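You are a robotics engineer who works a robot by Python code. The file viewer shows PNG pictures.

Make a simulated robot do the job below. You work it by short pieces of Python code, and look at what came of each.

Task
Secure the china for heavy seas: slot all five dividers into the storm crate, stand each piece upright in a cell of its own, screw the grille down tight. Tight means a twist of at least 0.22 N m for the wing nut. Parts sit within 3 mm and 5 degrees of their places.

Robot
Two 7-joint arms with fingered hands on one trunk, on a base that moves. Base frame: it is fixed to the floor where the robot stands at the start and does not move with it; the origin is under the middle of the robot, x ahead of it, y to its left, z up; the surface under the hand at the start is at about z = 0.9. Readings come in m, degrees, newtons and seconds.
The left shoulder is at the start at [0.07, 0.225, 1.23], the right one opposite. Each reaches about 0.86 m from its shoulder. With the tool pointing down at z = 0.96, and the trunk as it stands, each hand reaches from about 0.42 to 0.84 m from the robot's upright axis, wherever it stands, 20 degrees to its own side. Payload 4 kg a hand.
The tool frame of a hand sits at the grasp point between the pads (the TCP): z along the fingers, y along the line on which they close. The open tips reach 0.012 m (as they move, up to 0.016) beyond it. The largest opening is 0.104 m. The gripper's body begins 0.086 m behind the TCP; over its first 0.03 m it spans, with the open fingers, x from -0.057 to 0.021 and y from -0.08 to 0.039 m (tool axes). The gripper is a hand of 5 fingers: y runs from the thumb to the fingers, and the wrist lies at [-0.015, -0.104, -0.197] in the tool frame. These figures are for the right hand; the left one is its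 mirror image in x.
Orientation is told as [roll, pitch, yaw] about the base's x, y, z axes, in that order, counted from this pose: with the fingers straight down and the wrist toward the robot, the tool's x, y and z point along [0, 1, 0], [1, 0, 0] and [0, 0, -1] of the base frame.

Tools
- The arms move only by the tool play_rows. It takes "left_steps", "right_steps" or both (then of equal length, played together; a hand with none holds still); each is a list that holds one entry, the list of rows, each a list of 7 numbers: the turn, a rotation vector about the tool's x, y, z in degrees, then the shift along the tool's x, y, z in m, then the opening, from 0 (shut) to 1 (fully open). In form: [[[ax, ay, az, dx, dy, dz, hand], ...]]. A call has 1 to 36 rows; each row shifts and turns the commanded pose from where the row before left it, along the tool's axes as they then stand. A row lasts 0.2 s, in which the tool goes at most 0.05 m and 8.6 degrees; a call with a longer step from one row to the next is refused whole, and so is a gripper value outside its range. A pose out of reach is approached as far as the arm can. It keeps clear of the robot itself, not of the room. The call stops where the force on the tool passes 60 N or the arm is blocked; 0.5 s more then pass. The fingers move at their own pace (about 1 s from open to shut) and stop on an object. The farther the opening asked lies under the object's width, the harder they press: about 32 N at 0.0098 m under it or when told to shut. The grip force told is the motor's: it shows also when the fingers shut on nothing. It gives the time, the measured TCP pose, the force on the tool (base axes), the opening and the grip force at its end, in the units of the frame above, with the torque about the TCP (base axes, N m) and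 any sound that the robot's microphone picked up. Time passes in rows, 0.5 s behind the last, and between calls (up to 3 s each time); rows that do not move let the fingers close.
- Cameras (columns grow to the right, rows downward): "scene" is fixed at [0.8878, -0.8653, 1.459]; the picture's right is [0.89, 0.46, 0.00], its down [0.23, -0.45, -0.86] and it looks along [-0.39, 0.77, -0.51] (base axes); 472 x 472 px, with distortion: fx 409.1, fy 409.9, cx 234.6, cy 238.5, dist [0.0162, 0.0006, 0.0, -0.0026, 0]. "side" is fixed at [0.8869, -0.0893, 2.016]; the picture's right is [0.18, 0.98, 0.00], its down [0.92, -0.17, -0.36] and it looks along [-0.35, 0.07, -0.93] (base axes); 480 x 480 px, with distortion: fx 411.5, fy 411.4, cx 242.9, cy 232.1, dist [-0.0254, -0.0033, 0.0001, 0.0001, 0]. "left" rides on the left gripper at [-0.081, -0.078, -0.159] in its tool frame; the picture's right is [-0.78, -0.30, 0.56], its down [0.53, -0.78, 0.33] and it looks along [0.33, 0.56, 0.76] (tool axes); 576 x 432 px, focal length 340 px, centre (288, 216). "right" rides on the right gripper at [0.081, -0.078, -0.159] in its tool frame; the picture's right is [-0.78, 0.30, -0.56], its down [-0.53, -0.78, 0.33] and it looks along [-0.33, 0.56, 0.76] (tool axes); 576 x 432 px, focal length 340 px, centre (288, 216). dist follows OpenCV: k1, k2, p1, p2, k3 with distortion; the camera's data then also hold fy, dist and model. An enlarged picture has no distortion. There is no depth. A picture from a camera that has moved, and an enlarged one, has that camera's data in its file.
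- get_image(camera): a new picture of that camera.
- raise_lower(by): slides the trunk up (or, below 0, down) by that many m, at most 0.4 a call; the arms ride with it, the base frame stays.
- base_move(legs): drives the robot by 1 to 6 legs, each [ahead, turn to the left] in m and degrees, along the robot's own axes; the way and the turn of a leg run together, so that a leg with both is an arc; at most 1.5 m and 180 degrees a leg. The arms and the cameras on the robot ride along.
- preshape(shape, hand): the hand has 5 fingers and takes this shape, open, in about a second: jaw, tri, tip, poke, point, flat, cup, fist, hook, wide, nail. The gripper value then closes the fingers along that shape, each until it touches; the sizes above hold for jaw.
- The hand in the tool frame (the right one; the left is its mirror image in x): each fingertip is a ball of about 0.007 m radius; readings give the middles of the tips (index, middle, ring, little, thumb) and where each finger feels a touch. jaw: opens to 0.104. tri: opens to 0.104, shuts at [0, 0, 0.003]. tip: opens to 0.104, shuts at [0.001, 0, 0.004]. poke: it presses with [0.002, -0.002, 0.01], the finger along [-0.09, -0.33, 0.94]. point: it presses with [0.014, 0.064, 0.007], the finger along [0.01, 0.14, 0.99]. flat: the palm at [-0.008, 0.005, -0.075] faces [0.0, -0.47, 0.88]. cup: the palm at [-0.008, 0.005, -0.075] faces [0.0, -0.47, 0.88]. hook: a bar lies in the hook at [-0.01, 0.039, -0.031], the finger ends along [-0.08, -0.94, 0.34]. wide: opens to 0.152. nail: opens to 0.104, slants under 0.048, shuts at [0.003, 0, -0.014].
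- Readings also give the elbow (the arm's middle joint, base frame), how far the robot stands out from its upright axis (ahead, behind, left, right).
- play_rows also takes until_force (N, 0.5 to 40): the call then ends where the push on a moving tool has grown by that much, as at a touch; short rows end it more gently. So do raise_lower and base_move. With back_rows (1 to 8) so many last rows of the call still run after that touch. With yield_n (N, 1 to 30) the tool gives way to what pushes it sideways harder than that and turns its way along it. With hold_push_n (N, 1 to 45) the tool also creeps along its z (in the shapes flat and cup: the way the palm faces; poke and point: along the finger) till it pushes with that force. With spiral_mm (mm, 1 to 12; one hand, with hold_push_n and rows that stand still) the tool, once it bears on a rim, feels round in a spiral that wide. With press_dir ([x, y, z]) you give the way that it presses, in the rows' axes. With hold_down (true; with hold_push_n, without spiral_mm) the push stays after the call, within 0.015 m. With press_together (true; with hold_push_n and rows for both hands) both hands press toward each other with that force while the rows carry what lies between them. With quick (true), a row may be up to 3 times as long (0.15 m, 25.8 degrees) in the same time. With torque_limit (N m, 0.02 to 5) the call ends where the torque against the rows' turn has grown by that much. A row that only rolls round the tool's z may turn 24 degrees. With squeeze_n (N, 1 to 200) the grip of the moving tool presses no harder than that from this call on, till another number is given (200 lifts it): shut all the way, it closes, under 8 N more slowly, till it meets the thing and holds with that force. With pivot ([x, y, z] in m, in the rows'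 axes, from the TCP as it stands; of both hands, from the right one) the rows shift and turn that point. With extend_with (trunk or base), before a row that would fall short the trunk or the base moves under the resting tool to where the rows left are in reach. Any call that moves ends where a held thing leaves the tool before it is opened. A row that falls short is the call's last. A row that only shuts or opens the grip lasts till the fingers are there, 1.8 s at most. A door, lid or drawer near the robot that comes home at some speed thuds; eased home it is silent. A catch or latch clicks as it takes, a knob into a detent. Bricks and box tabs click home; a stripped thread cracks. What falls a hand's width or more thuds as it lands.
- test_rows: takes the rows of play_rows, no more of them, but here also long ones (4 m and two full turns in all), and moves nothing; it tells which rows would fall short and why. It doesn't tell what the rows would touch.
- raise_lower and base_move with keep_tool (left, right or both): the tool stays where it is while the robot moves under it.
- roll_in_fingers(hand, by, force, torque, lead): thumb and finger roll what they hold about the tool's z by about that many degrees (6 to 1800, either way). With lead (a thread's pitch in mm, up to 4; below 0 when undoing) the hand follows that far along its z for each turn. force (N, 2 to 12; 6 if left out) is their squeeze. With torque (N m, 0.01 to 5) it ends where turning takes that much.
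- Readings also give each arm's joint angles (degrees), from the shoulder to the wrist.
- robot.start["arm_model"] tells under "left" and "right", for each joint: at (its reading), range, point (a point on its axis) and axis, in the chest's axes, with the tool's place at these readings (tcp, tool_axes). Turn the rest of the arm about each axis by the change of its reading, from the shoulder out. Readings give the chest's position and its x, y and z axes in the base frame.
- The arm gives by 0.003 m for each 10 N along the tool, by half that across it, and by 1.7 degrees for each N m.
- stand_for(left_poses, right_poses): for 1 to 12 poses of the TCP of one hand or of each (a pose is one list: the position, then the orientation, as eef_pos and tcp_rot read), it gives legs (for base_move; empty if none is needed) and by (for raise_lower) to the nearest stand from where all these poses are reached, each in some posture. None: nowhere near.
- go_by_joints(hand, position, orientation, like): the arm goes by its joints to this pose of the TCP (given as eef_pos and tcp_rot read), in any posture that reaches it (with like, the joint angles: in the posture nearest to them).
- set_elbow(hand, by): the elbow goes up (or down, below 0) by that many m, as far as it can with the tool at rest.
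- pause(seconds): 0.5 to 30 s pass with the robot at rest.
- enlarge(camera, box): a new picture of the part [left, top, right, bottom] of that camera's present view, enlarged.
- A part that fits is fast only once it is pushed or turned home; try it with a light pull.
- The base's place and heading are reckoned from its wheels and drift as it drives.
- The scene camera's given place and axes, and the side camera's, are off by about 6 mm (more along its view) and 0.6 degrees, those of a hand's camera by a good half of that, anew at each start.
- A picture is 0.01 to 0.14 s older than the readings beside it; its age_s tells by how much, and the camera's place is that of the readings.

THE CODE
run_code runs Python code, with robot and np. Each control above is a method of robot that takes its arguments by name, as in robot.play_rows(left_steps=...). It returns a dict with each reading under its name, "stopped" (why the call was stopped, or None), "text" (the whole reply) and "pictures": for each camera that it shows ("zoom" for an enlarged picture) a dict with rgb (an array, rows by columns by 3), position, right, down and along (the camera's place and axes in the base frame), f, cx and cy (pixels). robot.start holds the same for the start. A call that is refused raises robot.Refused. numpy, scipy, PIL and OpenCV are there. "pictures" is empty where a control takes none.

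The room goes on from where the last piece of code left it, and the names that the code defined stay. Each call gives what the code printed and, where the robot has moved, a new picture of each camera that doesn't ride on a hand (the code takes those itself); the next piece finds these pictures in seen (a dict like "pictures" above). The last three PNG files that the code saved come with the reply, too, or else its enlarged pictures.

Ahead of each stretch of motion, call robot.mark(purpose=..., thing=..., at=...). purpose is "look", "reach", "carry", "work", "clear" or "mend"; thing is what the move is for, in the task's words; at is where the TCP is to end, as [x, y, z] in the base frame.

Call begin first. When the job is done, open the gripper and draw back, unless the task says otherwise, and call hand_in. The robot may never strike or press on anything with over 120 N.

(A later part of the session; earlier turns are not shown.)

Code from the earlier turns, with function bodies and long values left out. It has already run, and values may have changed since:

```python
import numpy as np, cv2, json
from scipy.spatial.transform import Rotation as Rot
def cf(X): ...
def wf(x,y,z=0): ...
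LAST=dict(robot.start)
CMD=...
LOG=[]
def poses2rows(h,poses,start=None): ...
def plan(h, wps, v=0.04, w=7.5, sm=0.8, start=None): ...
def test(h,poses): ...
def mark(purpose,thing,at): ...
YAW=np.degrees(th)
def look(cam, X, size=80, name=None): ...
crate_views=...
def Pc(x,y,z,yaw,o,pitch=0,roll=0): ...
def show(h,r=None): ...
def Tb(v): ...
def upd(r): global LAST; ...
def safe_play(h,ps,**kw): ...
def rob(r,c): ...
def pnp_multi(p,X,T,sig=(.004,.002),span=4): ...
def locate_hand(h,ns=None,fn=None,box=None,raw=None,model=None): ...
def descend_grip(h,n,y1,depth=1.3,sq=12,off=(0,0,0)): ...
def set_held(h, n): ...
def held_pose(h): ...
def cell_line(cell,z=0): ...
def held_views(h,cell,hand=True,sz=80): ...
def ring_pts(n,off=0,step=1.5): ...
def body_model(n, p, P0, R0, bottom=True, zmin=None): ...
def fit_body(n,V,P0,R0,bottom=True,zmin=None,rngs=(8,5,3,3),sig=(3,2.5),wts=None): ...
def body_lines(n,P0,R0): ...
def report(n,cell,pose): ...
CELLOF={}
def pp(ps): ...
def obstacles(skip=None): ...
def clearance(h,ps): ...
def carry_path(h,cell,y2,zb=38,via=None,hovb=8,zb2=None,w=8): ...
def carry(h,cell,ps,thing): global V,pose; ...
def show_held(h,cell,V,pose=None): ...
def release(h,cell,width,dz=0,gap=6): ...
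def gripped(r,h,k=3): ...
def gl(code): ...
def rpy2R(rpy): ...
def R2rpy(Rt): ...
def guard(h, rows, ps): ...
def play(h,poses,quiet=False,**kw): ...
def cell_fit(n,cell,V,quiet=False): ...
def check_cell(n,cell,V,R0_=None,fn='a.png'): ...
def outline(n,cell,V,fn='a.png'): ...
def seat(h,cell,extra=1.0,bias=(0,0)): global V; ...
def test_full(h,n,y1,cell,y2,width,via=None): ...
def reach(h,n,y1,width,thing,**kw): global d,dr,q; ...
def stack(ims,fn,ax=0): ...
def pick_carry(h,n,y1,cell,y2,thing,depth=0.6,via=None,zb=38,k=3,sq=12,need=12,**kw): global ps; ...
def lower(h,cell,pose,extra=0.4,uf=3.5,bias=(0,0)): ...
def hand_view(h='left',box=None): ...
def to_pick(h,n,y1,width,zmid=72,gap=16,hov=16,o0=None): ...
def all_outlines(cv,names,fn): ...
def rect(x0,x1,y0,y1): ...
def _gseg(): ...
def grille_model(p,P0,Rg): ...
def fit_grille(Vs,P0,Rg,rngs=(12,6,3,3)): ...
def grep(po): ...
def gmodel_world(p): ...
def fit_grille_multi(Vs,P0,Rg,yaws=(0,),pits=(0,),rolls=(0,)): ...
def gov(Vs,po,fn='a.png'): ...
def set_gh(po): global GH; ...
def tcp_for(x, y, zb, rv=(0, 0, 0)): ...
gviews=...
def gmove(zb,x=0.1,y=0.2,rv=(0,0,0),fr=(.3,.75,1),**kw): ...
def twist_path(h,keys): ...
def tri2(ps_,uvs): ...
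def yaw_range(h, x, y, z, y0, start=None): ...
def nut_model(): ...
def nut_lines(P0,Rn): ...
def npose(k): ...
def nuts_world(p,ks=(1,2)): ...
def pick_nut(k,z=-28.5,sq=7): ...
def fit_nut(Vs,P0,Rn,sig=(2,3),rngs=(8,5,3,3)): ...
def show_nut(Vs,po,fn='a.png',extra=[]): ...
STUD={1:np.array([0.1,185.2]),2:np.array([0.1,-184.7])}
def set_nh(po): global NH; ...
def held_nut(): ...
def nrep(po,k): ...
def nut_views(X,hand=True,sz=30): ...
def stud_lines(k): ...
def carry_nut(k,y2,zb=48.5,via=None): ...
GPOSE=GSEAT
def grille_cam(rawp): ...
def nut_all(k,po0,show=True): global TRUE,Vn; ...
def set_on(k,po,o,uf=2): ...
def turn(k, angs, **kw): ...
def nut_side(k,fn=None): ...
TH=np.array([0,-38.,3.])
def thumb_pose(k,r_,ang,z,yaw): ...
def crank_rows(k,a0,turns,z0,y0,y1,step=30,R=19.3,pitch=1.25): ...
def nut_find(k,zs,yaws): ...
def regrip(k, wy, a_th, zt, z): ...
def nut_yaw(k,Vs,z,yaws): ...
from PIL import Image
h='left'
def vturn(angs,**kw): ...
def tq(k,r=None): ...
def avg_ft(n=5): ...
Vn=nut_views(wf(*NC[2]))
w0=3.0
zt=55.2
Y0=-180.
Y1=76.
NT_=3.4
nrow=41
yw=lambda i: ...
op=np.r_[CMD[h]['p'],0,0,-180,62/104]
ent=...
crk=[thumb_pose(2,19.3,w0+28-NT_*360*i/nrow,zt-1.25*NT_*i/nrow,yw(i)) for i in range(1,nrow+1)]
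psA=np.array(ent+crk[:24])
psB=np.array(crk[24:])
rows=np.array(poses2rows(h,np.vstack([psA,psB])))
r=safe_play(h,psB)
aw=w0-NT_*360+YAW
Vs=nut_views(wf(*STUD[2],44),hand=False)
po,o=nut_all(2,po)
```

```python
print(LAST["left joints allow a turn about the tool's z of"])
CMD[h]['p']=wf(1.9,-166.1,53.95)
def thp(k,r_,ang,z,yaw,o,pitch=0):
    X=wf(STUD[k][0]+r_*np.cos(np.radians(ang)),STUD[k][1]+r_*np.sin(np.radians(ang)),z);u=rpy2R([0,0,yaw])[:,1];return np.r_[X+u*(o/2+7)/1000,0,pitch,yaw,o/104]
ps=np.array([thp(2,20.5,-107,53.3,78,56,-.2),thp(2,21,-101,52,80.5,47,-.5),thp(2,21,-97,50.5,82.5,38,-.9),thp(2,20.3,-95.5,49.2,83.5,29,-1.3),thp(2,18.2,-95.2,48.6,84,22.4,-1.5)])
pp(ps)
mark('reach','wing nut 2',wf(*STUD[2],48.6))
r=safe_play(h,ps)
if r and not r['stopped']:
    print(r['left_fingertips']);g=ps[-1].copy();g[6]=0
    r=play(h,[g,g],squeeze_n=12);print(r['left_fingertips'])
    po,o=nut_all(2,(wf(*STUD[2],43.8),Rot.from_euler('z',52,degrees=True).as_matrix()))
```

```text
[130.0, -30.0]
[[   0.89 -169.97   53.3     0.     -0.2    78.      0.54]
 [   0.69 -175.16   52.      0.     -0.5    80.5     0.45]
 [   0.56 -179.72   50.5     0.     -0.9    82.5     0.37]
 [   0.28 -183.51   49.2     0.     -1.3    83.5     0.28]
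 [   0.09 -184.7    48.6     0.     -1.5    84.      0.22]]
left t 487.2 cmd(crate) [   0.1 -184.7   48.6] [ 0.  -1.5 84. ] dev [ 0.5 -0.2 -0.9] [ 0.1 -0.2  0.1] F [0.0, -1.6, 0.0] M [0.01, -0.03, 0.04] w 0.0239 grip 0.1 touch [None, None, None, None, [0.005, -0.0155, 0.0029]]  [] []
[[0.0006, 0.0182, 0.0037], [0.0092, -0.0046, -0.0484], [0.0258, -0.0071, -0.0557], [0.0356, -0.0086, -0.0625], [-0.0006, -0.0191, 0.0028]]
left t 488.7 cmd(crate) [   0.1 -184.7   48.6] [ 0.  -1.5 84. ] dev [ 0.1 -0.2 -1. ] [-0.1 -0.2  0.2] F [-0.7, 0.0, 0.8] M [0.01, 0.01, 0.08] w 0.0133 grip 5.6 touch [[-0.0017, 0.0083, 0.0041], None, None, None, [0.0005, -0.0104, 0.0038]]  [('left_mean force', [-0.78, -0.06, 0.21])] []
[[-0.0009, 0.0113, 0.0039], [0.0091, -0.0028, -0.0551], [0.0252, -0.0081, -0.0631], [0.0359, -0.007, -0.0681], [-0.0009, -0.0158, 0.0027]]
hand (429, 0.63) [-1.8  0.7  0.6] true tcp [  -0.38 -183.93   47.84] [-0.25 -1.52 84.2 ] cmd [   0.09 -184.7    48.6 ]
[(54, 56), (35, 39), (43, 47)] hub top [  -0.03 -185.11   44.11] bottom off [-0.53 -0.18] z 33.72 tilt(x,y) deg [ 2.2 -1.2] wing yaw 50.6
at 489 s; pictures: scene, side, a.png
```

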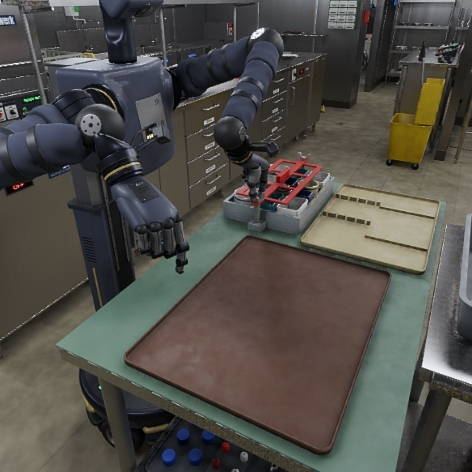

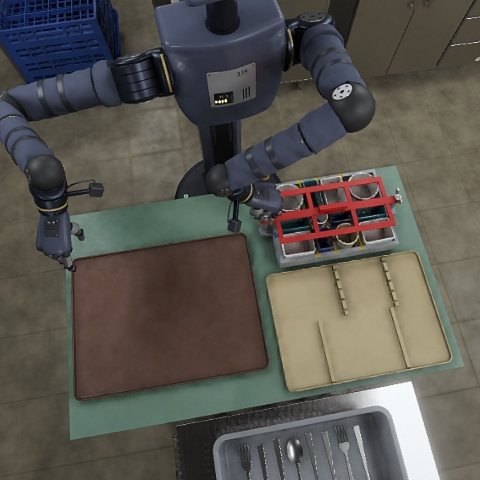

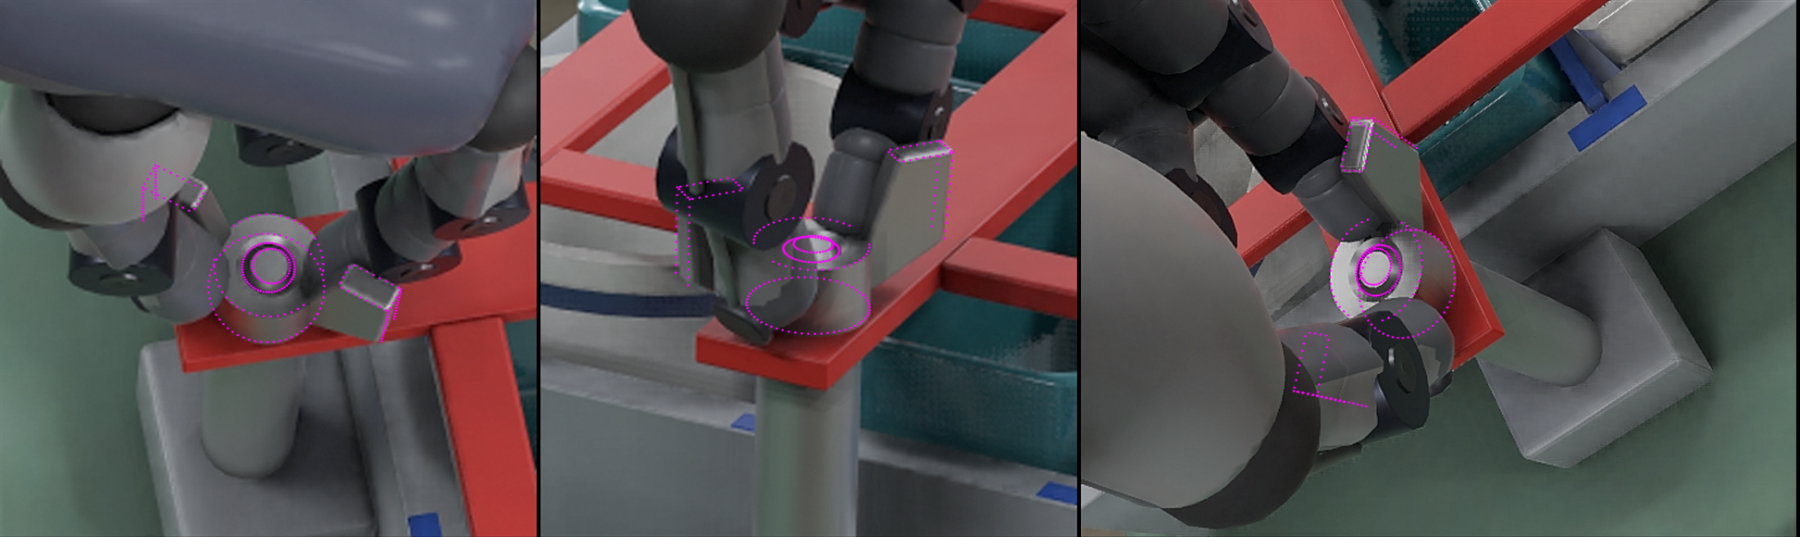

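```python
mark('work','wing nut 2',wf(*STUD[2],48.6))
def vturn(angs,sh=(0,0,0),ns=3,**kw):
    a=np.cumsum(angs);ps=twist_path('left',[((0,0,-x),np.array(sh)*min(1,(i+1)/ns)) for i,x in enumerate(a)]);y0=CMD['left']['rpy'][2];m0=LAST['left_tcp_rot'][2]
    st=dict(CMD['left']);t=test('left',ps)
    if not t.startswith('every'): print('NOT MOVED',t[:300]);return None
    r=play('left',ps,quiet=True,**kw)
    if r['stopped']:
        d=(m0-r['left_tcp_rot'][2]+180)%360-180;CMD['left']['rpy']=np.r_[st['rpy'][:2],y0-d]
    show('left',r);print(np.array(r['left_fingertips'])[[0,4]]*1000);return r
r=vturn([1,3]+[4]*24,sh=(.3,-.3,.5),torque_limit=.25)
po,o=nut_all(2,(wf(*STUD[2],43.7),Rot.from_euler('z',CMD[h]['rpy'][2]-15,degrees=True).as_matrix()));print('torque about stud',tq(2))
```

```text
left t 493.0 cmd(crate) [   0.1 -184.7   48.6] [ 0.  -1.5 38.8] dev [-0.6  2.9 -1.6] [ 0.3 -0.2  0.2] F [-0.2, 1.4, 0.3] M [-0.02, 0.02, 0.28] w 0.0104 grip 12.0 touch [[-0.0055, 0.0091, 0.0041], None, None, None, [-0.0009, -0.0121, 0.0026]] | STOP stopped in row 13 (left hand): the torque grew by the amount asked; the commanded pose is now the measured one [] []
[[ -2.9  11.2   4.5]
 [ -3.9 -15.1   2.3]]
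hand (462, 0.69) [-1.6 -0.7  0.4] true tcp [  -1.68 -182.64   48.61] [ 0.24 -1.71 38.97] cmd [   0.09 -184.7    48.6 ]
[(42, 51), (39, 39), (36, 39)] hub top [  -0.02 -185.12   43.86] bottom off [-0.64 -0.21] z 33.47 tilt(x,y) deg [ 2.9 -1.2] wing yaw 23.7
torque about stud 0.2779726468210081
at 493 s; pictures: scene, side, a.png
```

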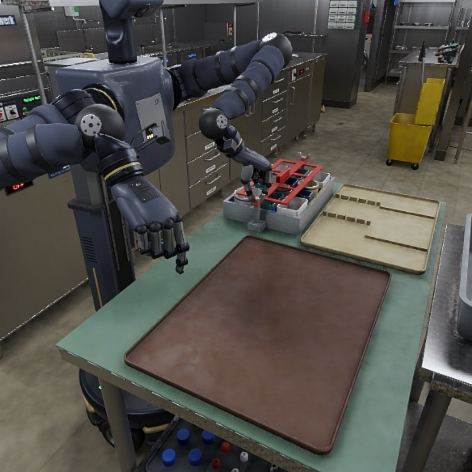

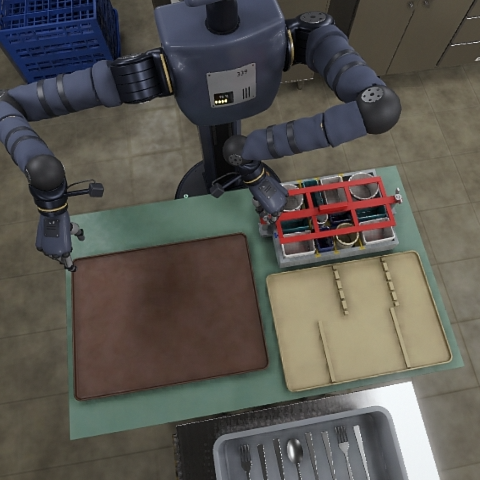

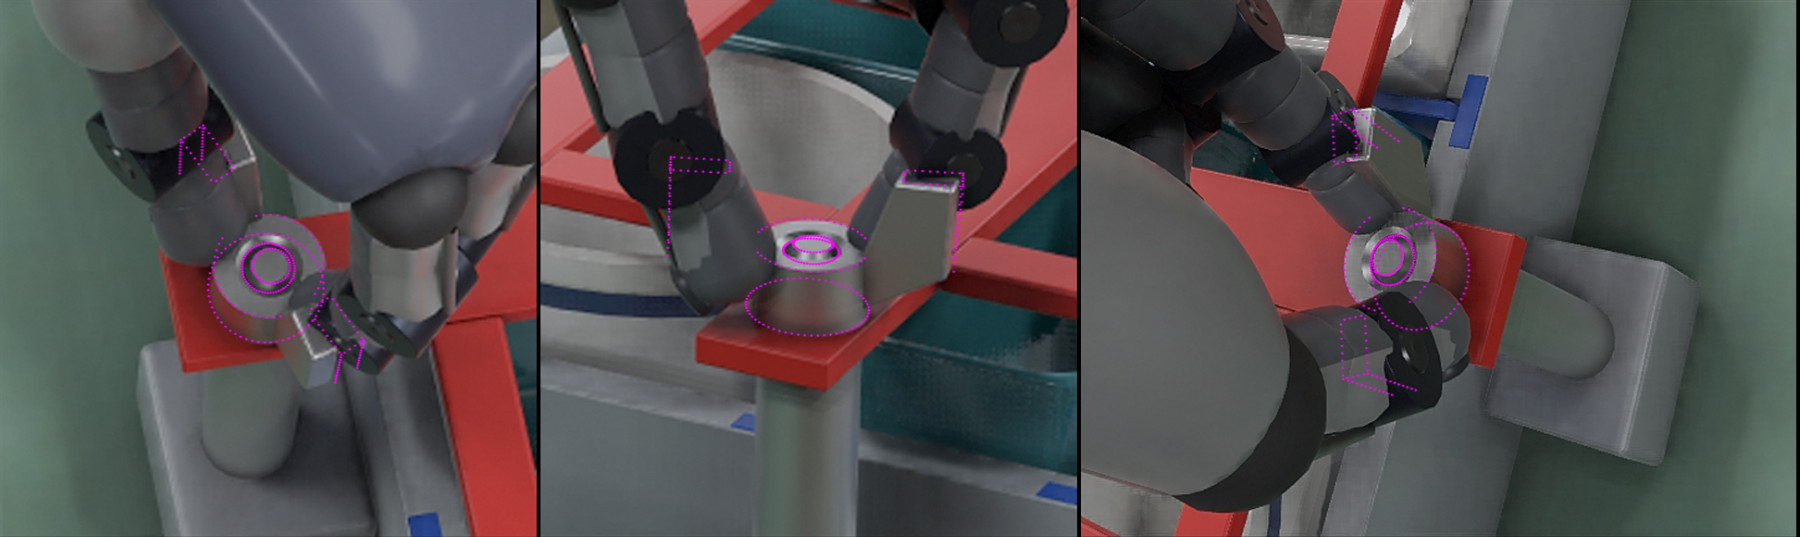

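```python
r=vturn([1.5]+[2.2]*15,torque_limit=.2)
Vs=nut_views(wf(*STUD[2],44),hand=False);po=nut_yaw(2,Vs,43.7,np.arange(-20,21,5))
po,o=nut_all(2,po);print('torque about stud',tq(2))
```

```text
left t 496.7 cmd(crate) [   0.1 -184.7   48.6] [ 0.  -1.5 22.3] dev [-0.   2.8 -1.2] [ 0.5 -0.3  0.2] F [0.1, 1.6, 0.1] M [-0.04, 0.01, 0.39] w 0.011 grip 12.4 touch [[-0.0059, 0.0088, 0.0042], None, None, None, [-0.0023, -0.0113, 0.0035]] | STOP stopped in row 9 (left hand): the torque grew by the amount asked; the commanded pose is now the measured one [] []
[[ -2.9  11.2   4.5]
 [ -5.8 -15.    3.4]]
[(45, 50), (52, 54)] hub top [  -0.   -185.22   43.86] bottom off [-0.12 -0.36] z 33.46 tilt(x,y) deg [ 0.1 -0.9] wing yaw -0.1
hand (293, 0.61) [-2.3  1.1  0.6] true tcp [  -1.07 -181.61   48.73] [ 0.25 -1.85 22.35] cmd [   0.09 -184.7    48.6 ]
[(46, 50), (47, 50), (42, 44)] hub top [  -0.03 -185.23   43.87] bottom off [-0.15 -0.25] z 33.48 tilt(x,y) deg [ 0.1 -1.5] wing yaw 0.1
torque about stud 0.3878892104592556
at 497 s; pictures: scene, side, a.png
```

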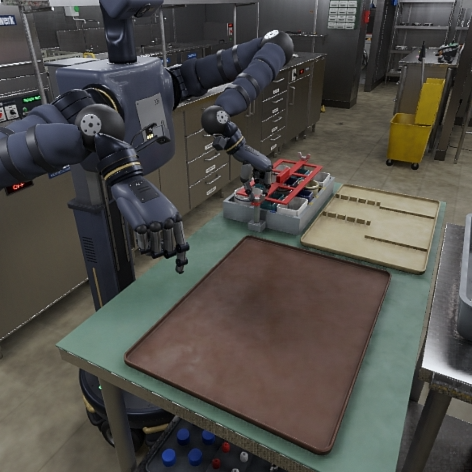

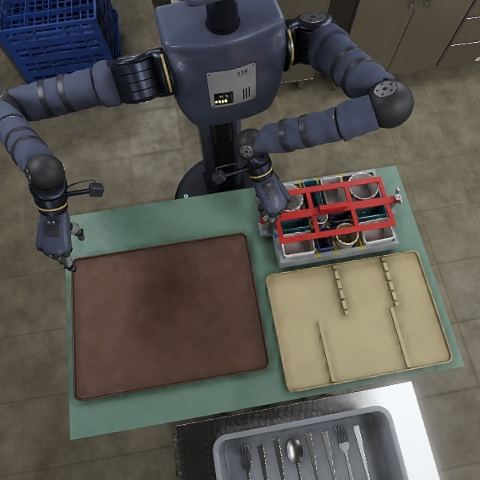

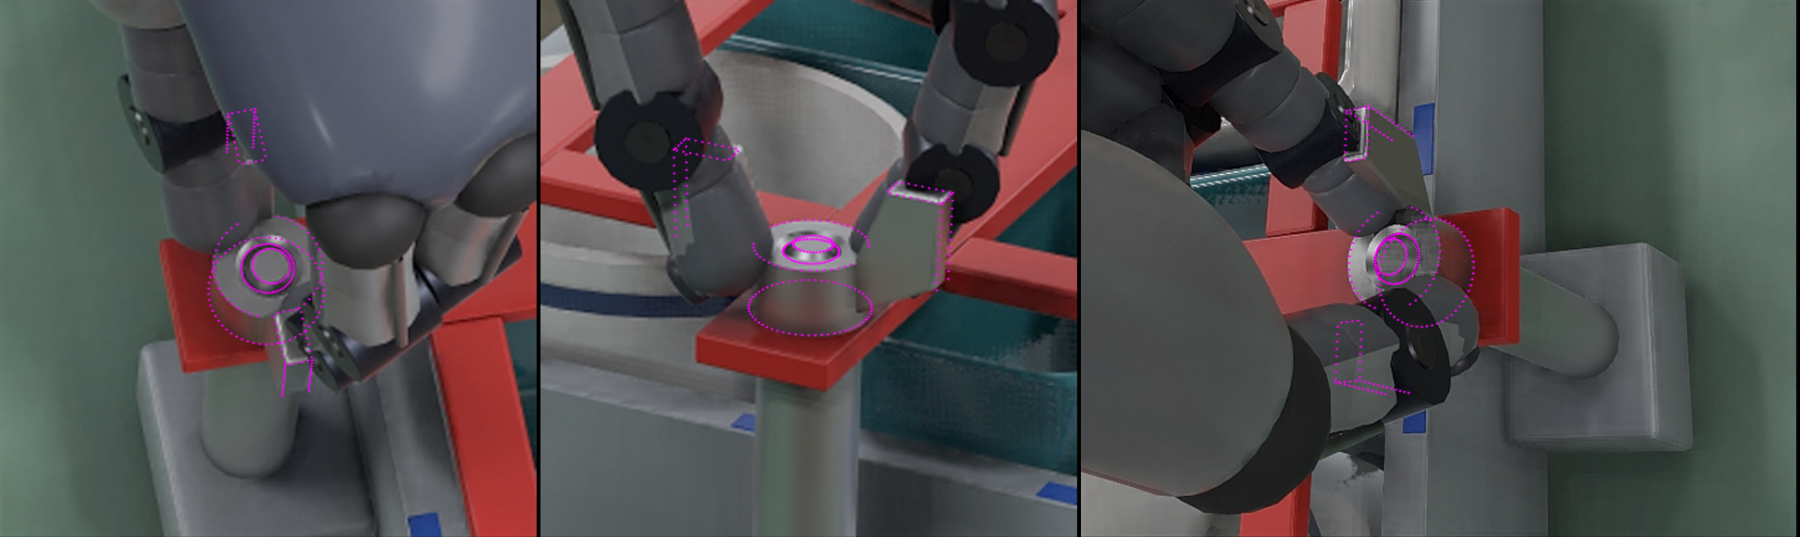

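```python
r=vturn([1.3,1.5,1.2,0,0])
F,M=avg_ft(2)
Vs=nut_views(wf(*STUD[2],44),hand=False);po=nut_yaw(2,Vs,43.7,np.arange(-12,9,4))
po,o=nut_all(2,po);print('torque about stud',tq(2))
```

```text
left t 497.8 cmd(crate) [   0.1 -184.7   48.6] [ 0.  -1.5 18.3] dev [-0.   3.  -1.1] [ 0.3 -0.3  0.5] F [0.2, 3.8, 0.8] M [-0.05, 0.01, 0.5] w 0.0111 grip 11.8 touch [[-0.0057, 0.01, 0.0035], None, None, None, [-0.0023, -0.0126, 0.0023]]  [('left_mean force', [0.63, 3.38, 0.34])] []
[[ -2.9  11.2   4.5]
 [ -7.1 -15.7   2.9]]
t 498.8 F [0.8  4.   0.35] Mz [0.51 0.52] [-0.03   0.01   0.515]
[(33, 39), (47, 49)] hub top [   0.2  -185.34   43.97] bottom off [ 0.14 -0.51] z 33.57 tilt(x,y) deg [-0.2 -0.7] wing yaw -3.9
hand (294, 0.68) [-1.3  0.4  1.2] true tcp [  -1.06 -181.3    48.79] [ 0.18 -1.82 18.79] cmd [   0.09 -184.7    48.6 ]
[(42, 44), (50, 51), (40, 42)] hub top [   0.01 -185.27   43.9 ] bottom off [-0.12 -0.28] z 33.51 tilt(x,y) deg [ 0.2 -1.6] wing yaw -0.6
torque about stud 0.5138656198663408
at 499 s; pictures: scene, side, a.png
```

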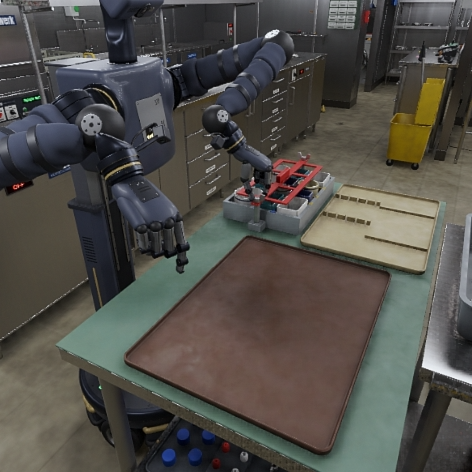

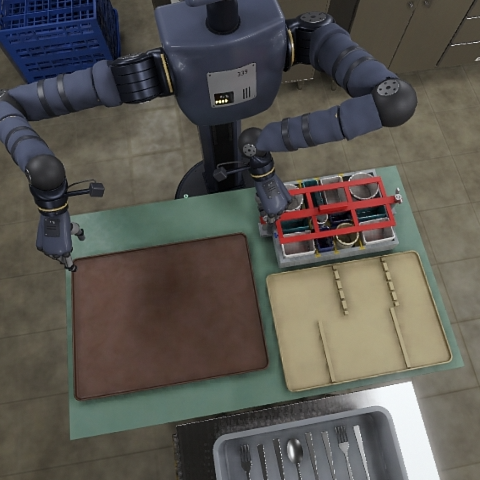

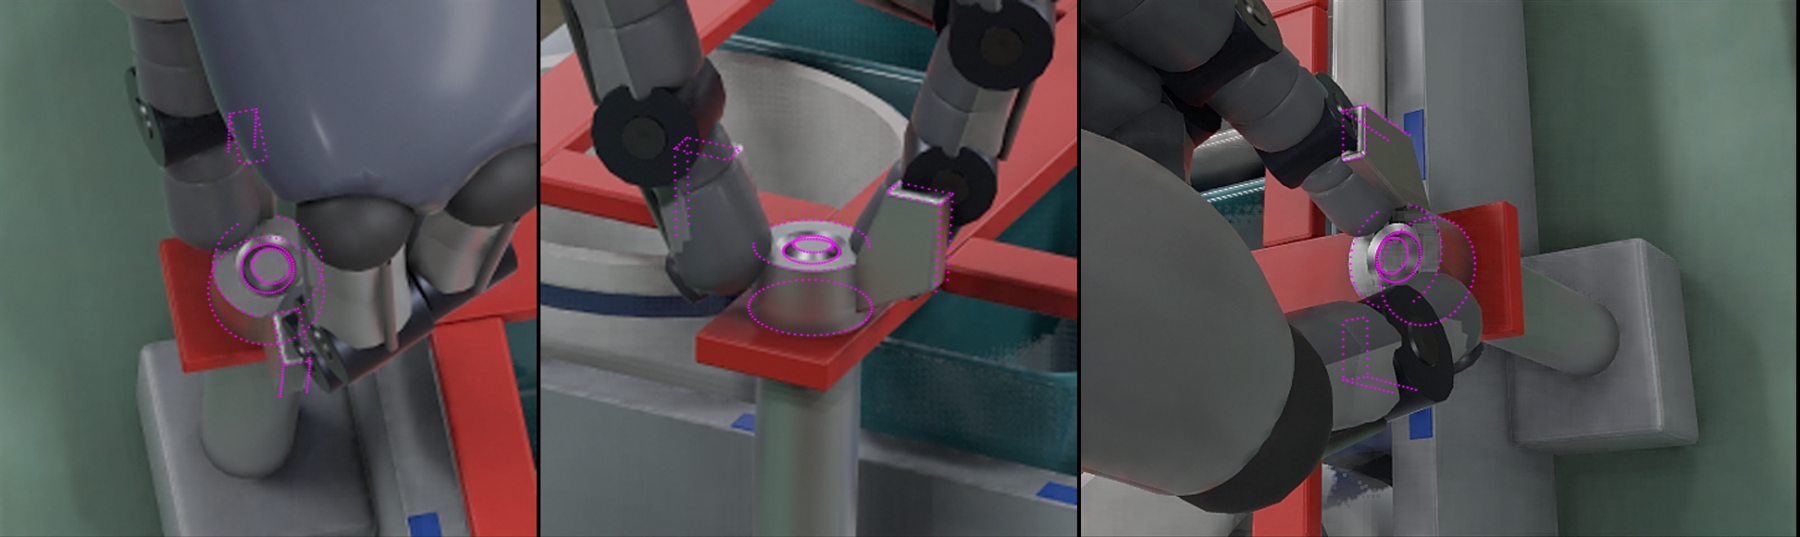

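```python
c=cf(CMD[h]['p'])
ps0=np.array([Pc(c[0],c[1],c[2],24,0,pitch=-1.5),Pc(c[0]+.3,c[1]-.6,c[2],31,12/104,pitch=-1.5),Pc(c[0]+.6,c[1]-1.5,c[2]+.5,38,22/104,pitch=-1.3),Pc(c[0]+.9,c[1]-2.2,c[2]+3,42,26/104,pitch=-1.1),Pc(c[0]+.9,c[1]-2.4,c[2]+11,44,29/104,pitch=-.9),Pc(c[0]+.9,c[1]-2.4,c[2]+27,44,33/104,pitch=-.6)])
st=dict(p=ps0[-1,:3],rpy=ps0[-1,3:6],o=ps0[-1,6]);END=np.array([.46,.46,1.15])
ps1=plan(h,[(wf(0,-170,125),[0,0,42],.5,.028),(wf(-10,-60,175),[0,0,34],.8),(END,[0,0,15],1.0)],v=.042,sm=.6,start=st)
ps=np.vstack([ps0,ps1[1:]]);pp(ps);rows=np.array(poses2rows(h,ps));print(np.linalg.norm(rows[:,:3],axis=1).max(),np.linalg.norm(rows[:,3:6],axis=1).max())
if np.linalg.norm(rows[:,:3],axis=1).max()<8.6 and np.linalg.norm(rows[:,3:6],axis=1).max()<.05:
    mark('clear','wing nut 2',END)
    r=safe_play(h,ps)
```

```text
[[   0.09 -184.7    48.6     0.     -1.5    24.      0.  ]
 [   0.39 -185.3    48.6     0.     -1.5    31.      0.12]
 [   0.69 -186.2    49.1     0.     -1.3    38.      0.21]
 [   0.99 -186.9    51.6     0.     -1.1    42.      0.25]
 [   0.99 -187.1    59.6     0.     -0.9    44.      0.28]
 [   0.99 -187.1    75.6     0.     -0.6    44.      0.32]
 [   0.43 -177.61  102.26    0.     -0.28   42.9     0.42]
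 [  -0.84 -161.37  125.07    0.     -0.06   41.44    0.51]
 [  -3.64 -129.97  143.16    0.     -0.     39.09    0.61]
 [  -6.93  -93.63  159.6     0.      0.     36.45    0.71]
 [  -9.92  -56.35  172.61    0.      0.     33.8     0.79]
 [ -12.24  -17.11  178.17    0.      0.     31.14    0.83]
 [ -14.32   22.79  181.17    0.      0.     28.47    0.86]
 [ -16.4    62.7   184.14    0.      0.     25.81    0.89]
 [ -18.48  102.61  187.11    0.      0.     23.14    0.91]
 [ -20.57  142.52  190.09    0.      0.     20.48    0.94]
 [ -22.64  182.34  193.05    0.      0.     17.82    0.97]
 [ -24.32  214.35  195.44    0.      0.     15.69    0.99]
 [ -24.85  224.61  196.2     0.      0.     15.      1.  ]]
7.00285300669874 0.04007558776944985
left t 502.9 cmd(crate) [-24.9 224.6 196.2] [ 0.  0. 15.] dev [3.4 2.2 2.1] [ 0.3 -0.1 -0.3] F [0.0, -0.1, -0.1] M [-0.01, 0.0, 0.0] w 0.096 grip 0.0 touch None  [] []
at 503 s; pictures: scene, side
```

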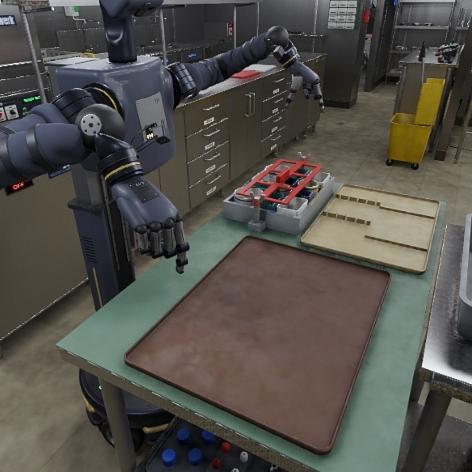

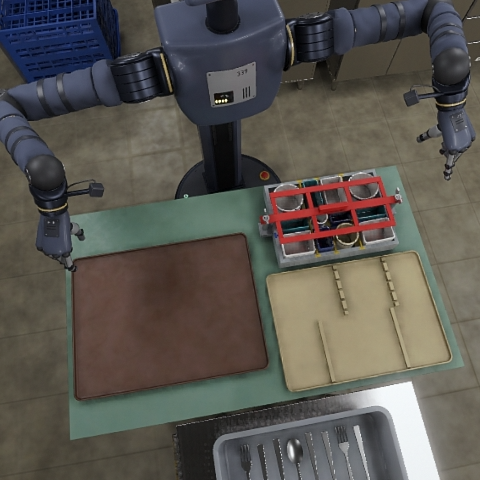

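```python
for k in (1,2):
    Vs=nut_views(wf(*STUD[k],44),hand=False);po=nut_yaw(k,Vs,43.7,np.arange(-12,9,4))
a=look('side',wf(0,0,10),170);b=look('scene',wf(0,0,0),135)
Image.fromarray(a['rgb']).resize((1100,1100),Image.LANCZOS).save('f1.png');Image.fromarray(b['rgb']).resize((1100,1100),Image.LANCZOS).save('f2.png')
print([ (l['time'],k,v) for l in LOG for k,v in l.items() if 'sound' in k or 'heard' in k]);print([x for x in LAST['text'].split('\n') if 'stops' in x])
```

```text
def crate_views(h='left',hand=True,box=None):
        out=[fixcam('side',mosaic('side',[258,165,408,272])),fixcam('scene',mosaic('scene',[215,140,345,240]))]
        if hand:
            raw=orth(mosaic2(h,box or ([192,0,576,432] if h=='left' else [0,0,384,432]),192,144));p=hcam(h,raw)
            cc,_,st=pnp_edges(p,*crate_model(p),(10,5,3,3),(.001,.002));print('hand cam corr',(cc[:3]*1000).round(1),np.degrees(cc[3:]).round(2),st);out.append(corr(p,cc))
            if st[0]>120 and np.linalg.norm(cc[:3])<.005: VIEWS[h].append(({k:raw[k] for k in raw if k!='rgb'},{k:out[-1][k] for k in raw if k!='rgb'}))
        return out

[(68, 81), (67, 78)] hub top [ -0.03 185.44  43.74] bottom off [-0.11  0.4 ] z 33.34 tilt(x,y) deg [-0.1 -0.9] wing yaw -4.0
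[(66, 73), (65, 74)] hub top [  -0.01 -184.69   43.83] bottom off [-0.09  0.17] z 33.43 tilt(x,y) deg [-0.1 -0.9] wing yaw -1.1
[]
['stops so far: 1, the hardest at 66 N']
at 510 s; pictures: a.png, f1.png, f2.png
```

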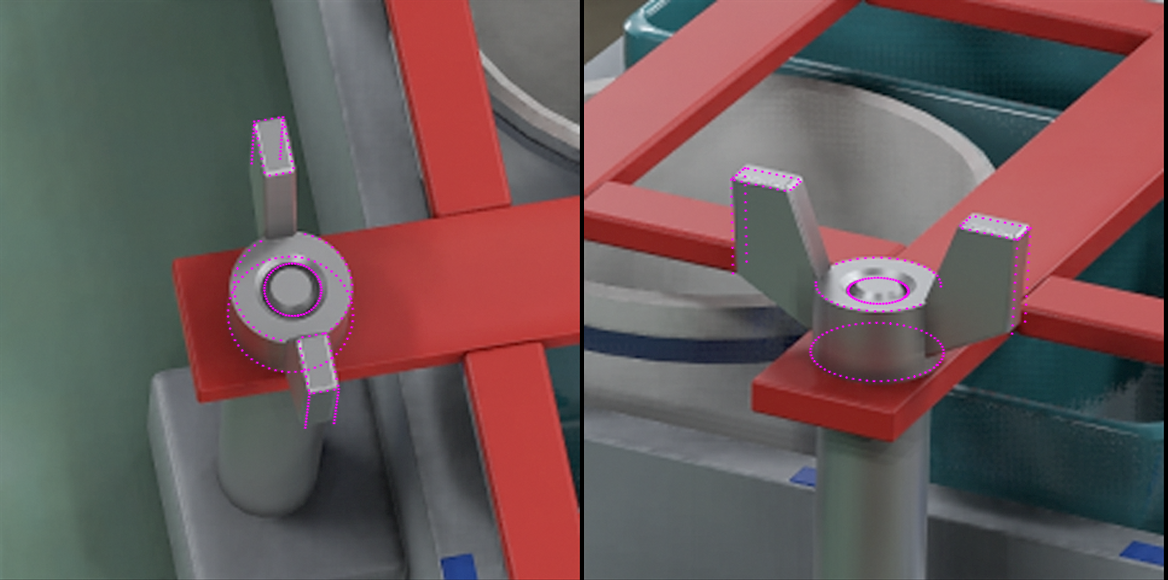

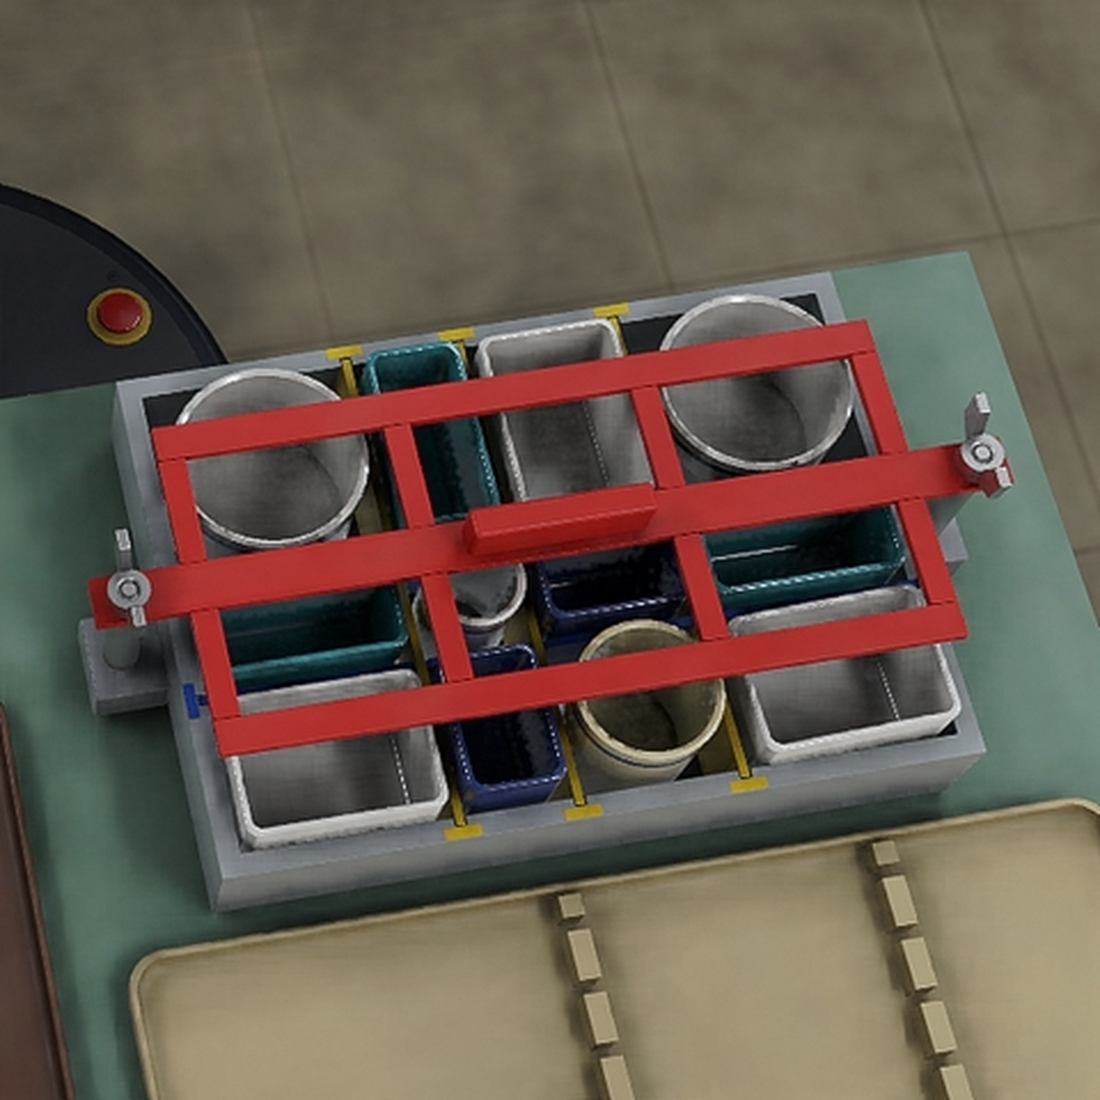

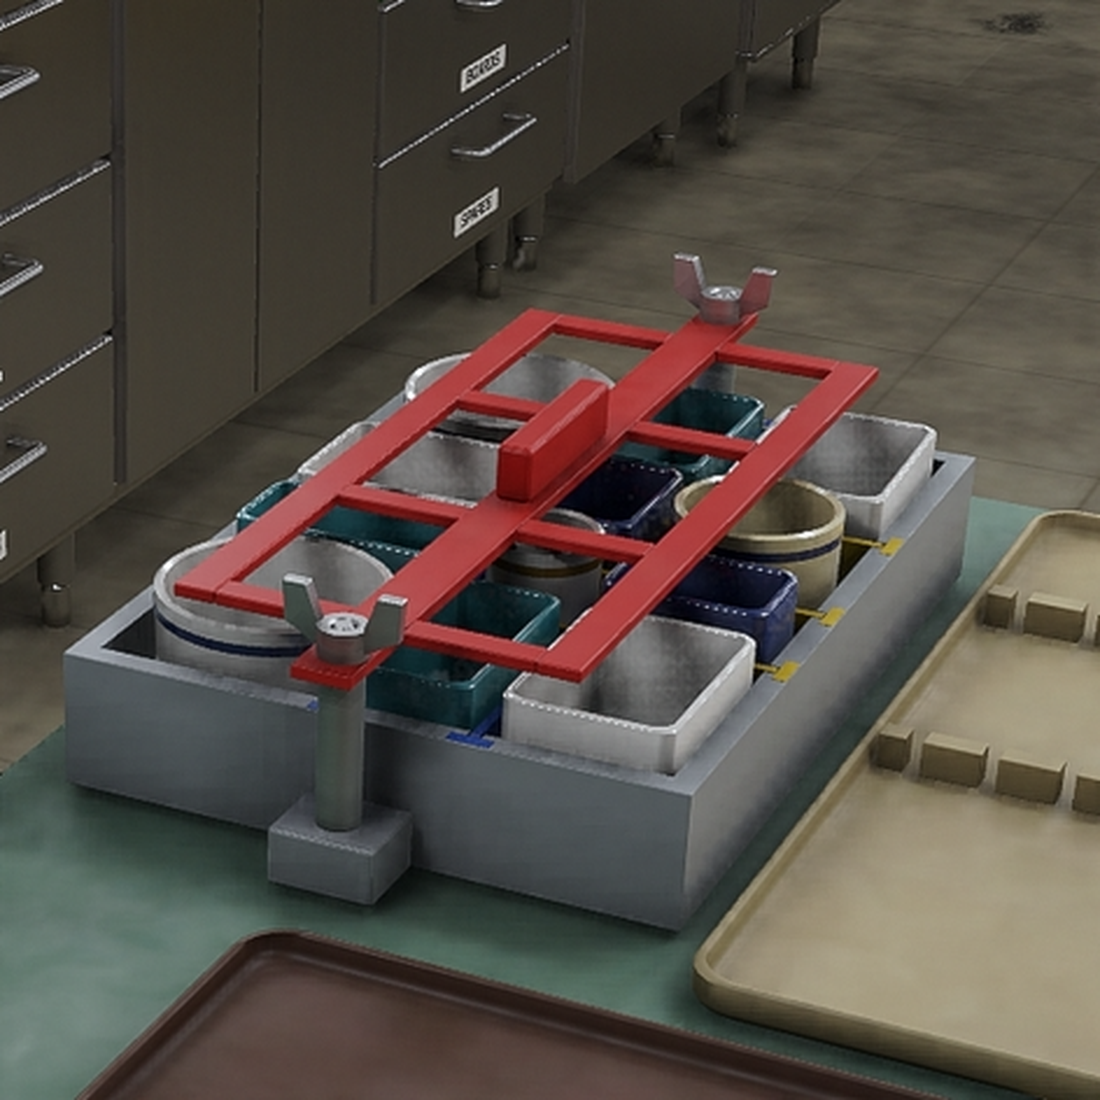

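```python
Vs=gviews();pg,st=fit_grille_multi(Vs,*GPOSE);print(st);grep(pg);print('before:');grep(GPOSE)
cv=crate_views(hand=False);names=sorted(CELLOF);print(names)
all_outlines(cv,names[:6],'g1.png');all_outlines(cv,names[6:],'g2.png')
```

```text
[(854, 967), (820, 888)]
centre [-0.45 -0.14 33.13] rot [-0.02  0.1  -0.18] holes(bottom) [  -1.05 -185.14   28.21] [  0.12 184.86  28.06]
before:
centre [-0.27 -0.18 33.19] rot [-0.03  0.08 -0.24] holes(bottom) [  -1.06 -185.18   28.28] [  0.5  184.82  28.1 ]
['b1', 'b2', 'big1', 'big2', 'cream', 'small', 't1', 't2', 't3', 'w1', 'w2', 'w3']
at 519 s; pictures: g1.png, g2.png
```

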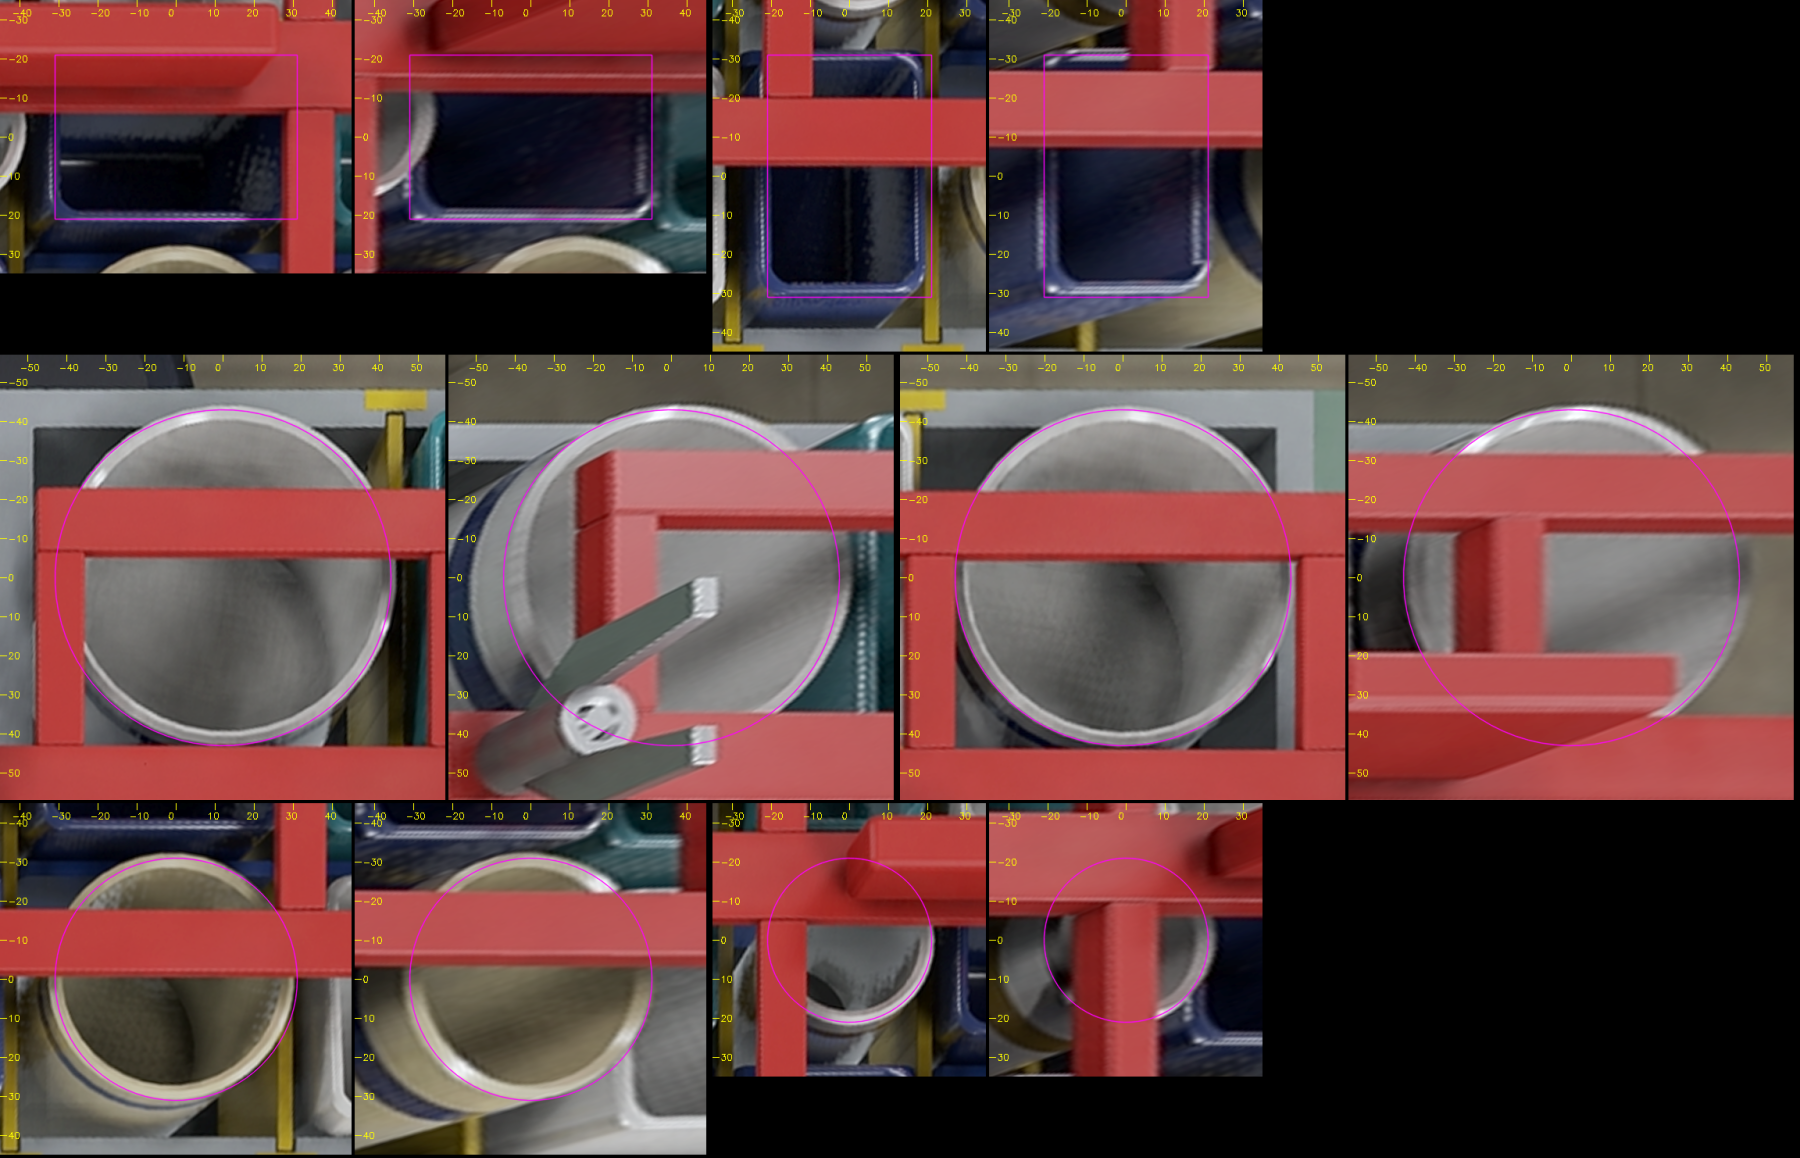

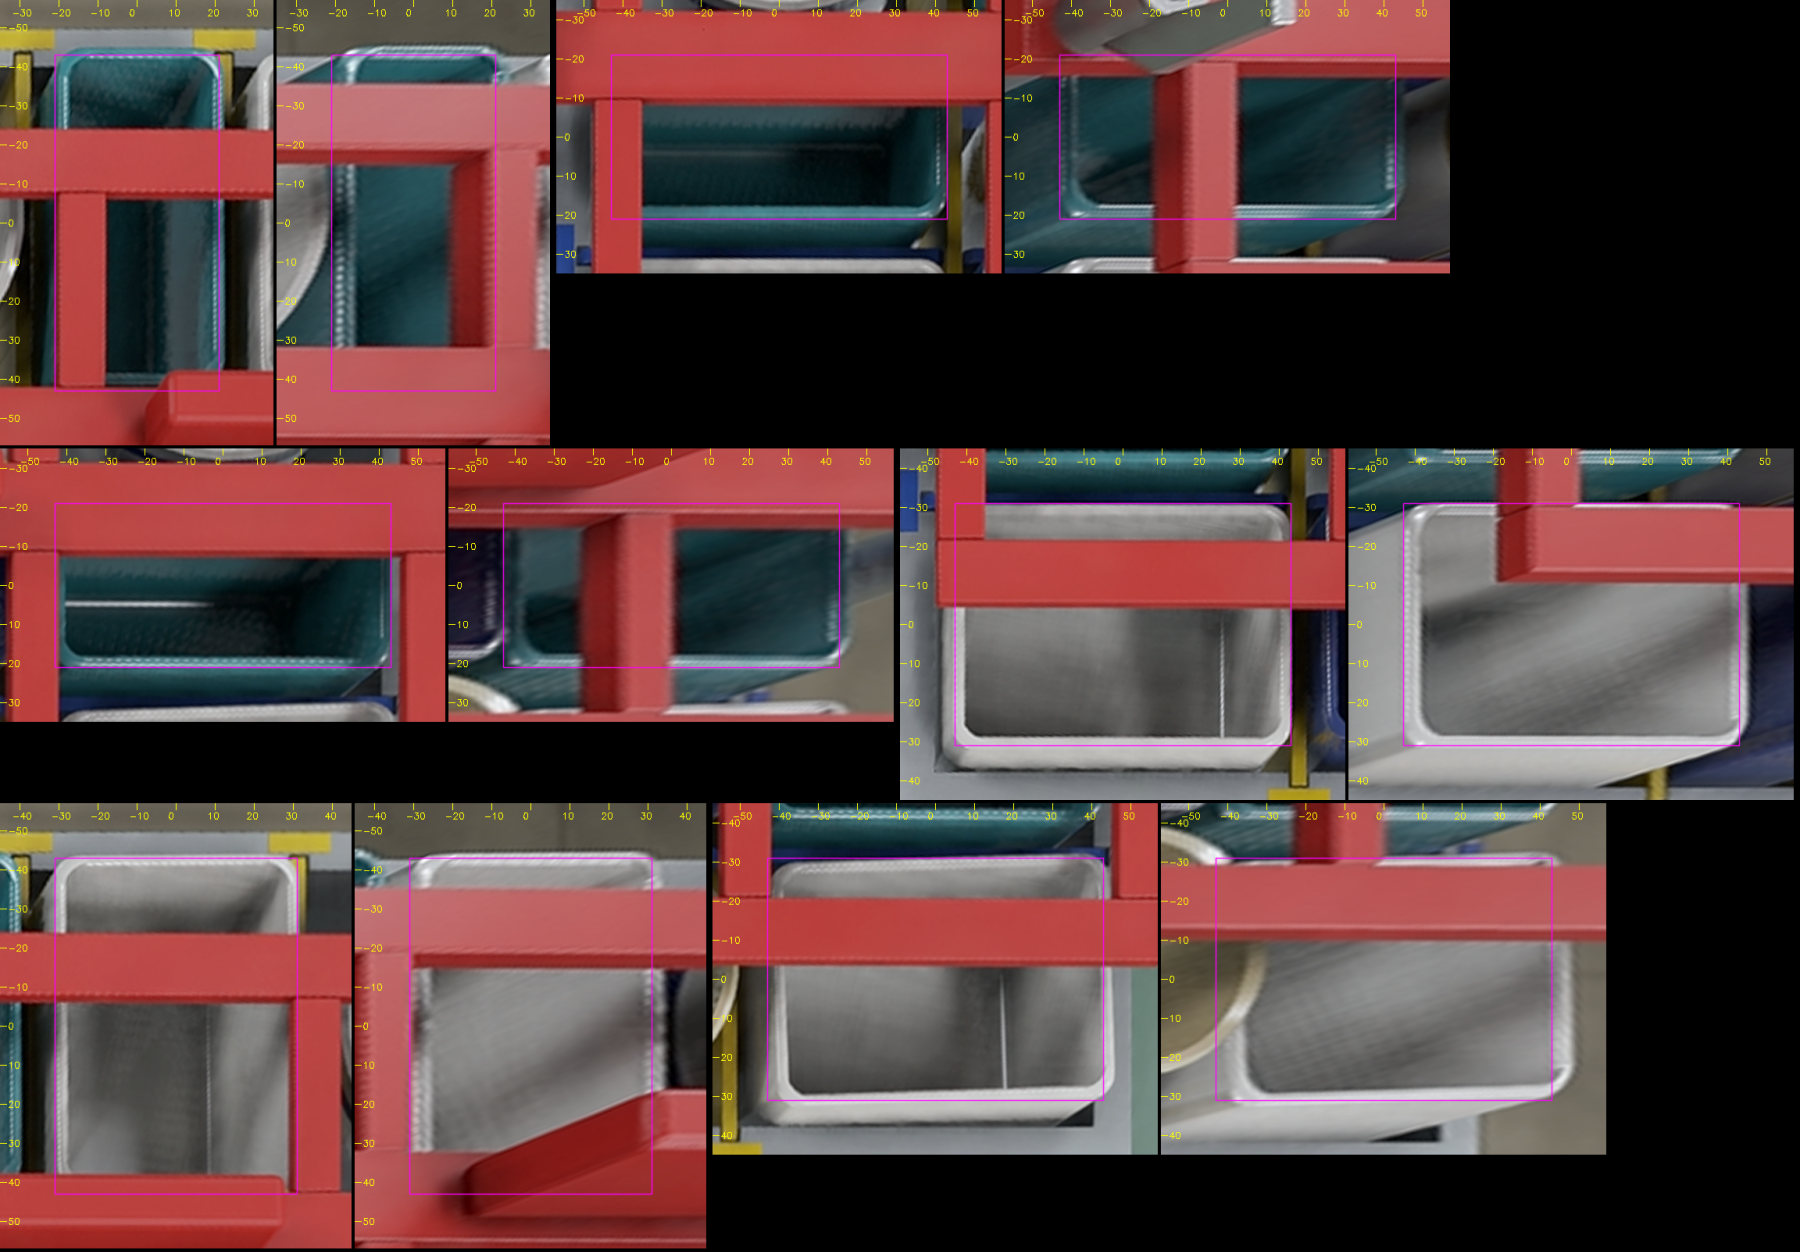

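Request:
hand_in()

```text
Handed in.
```

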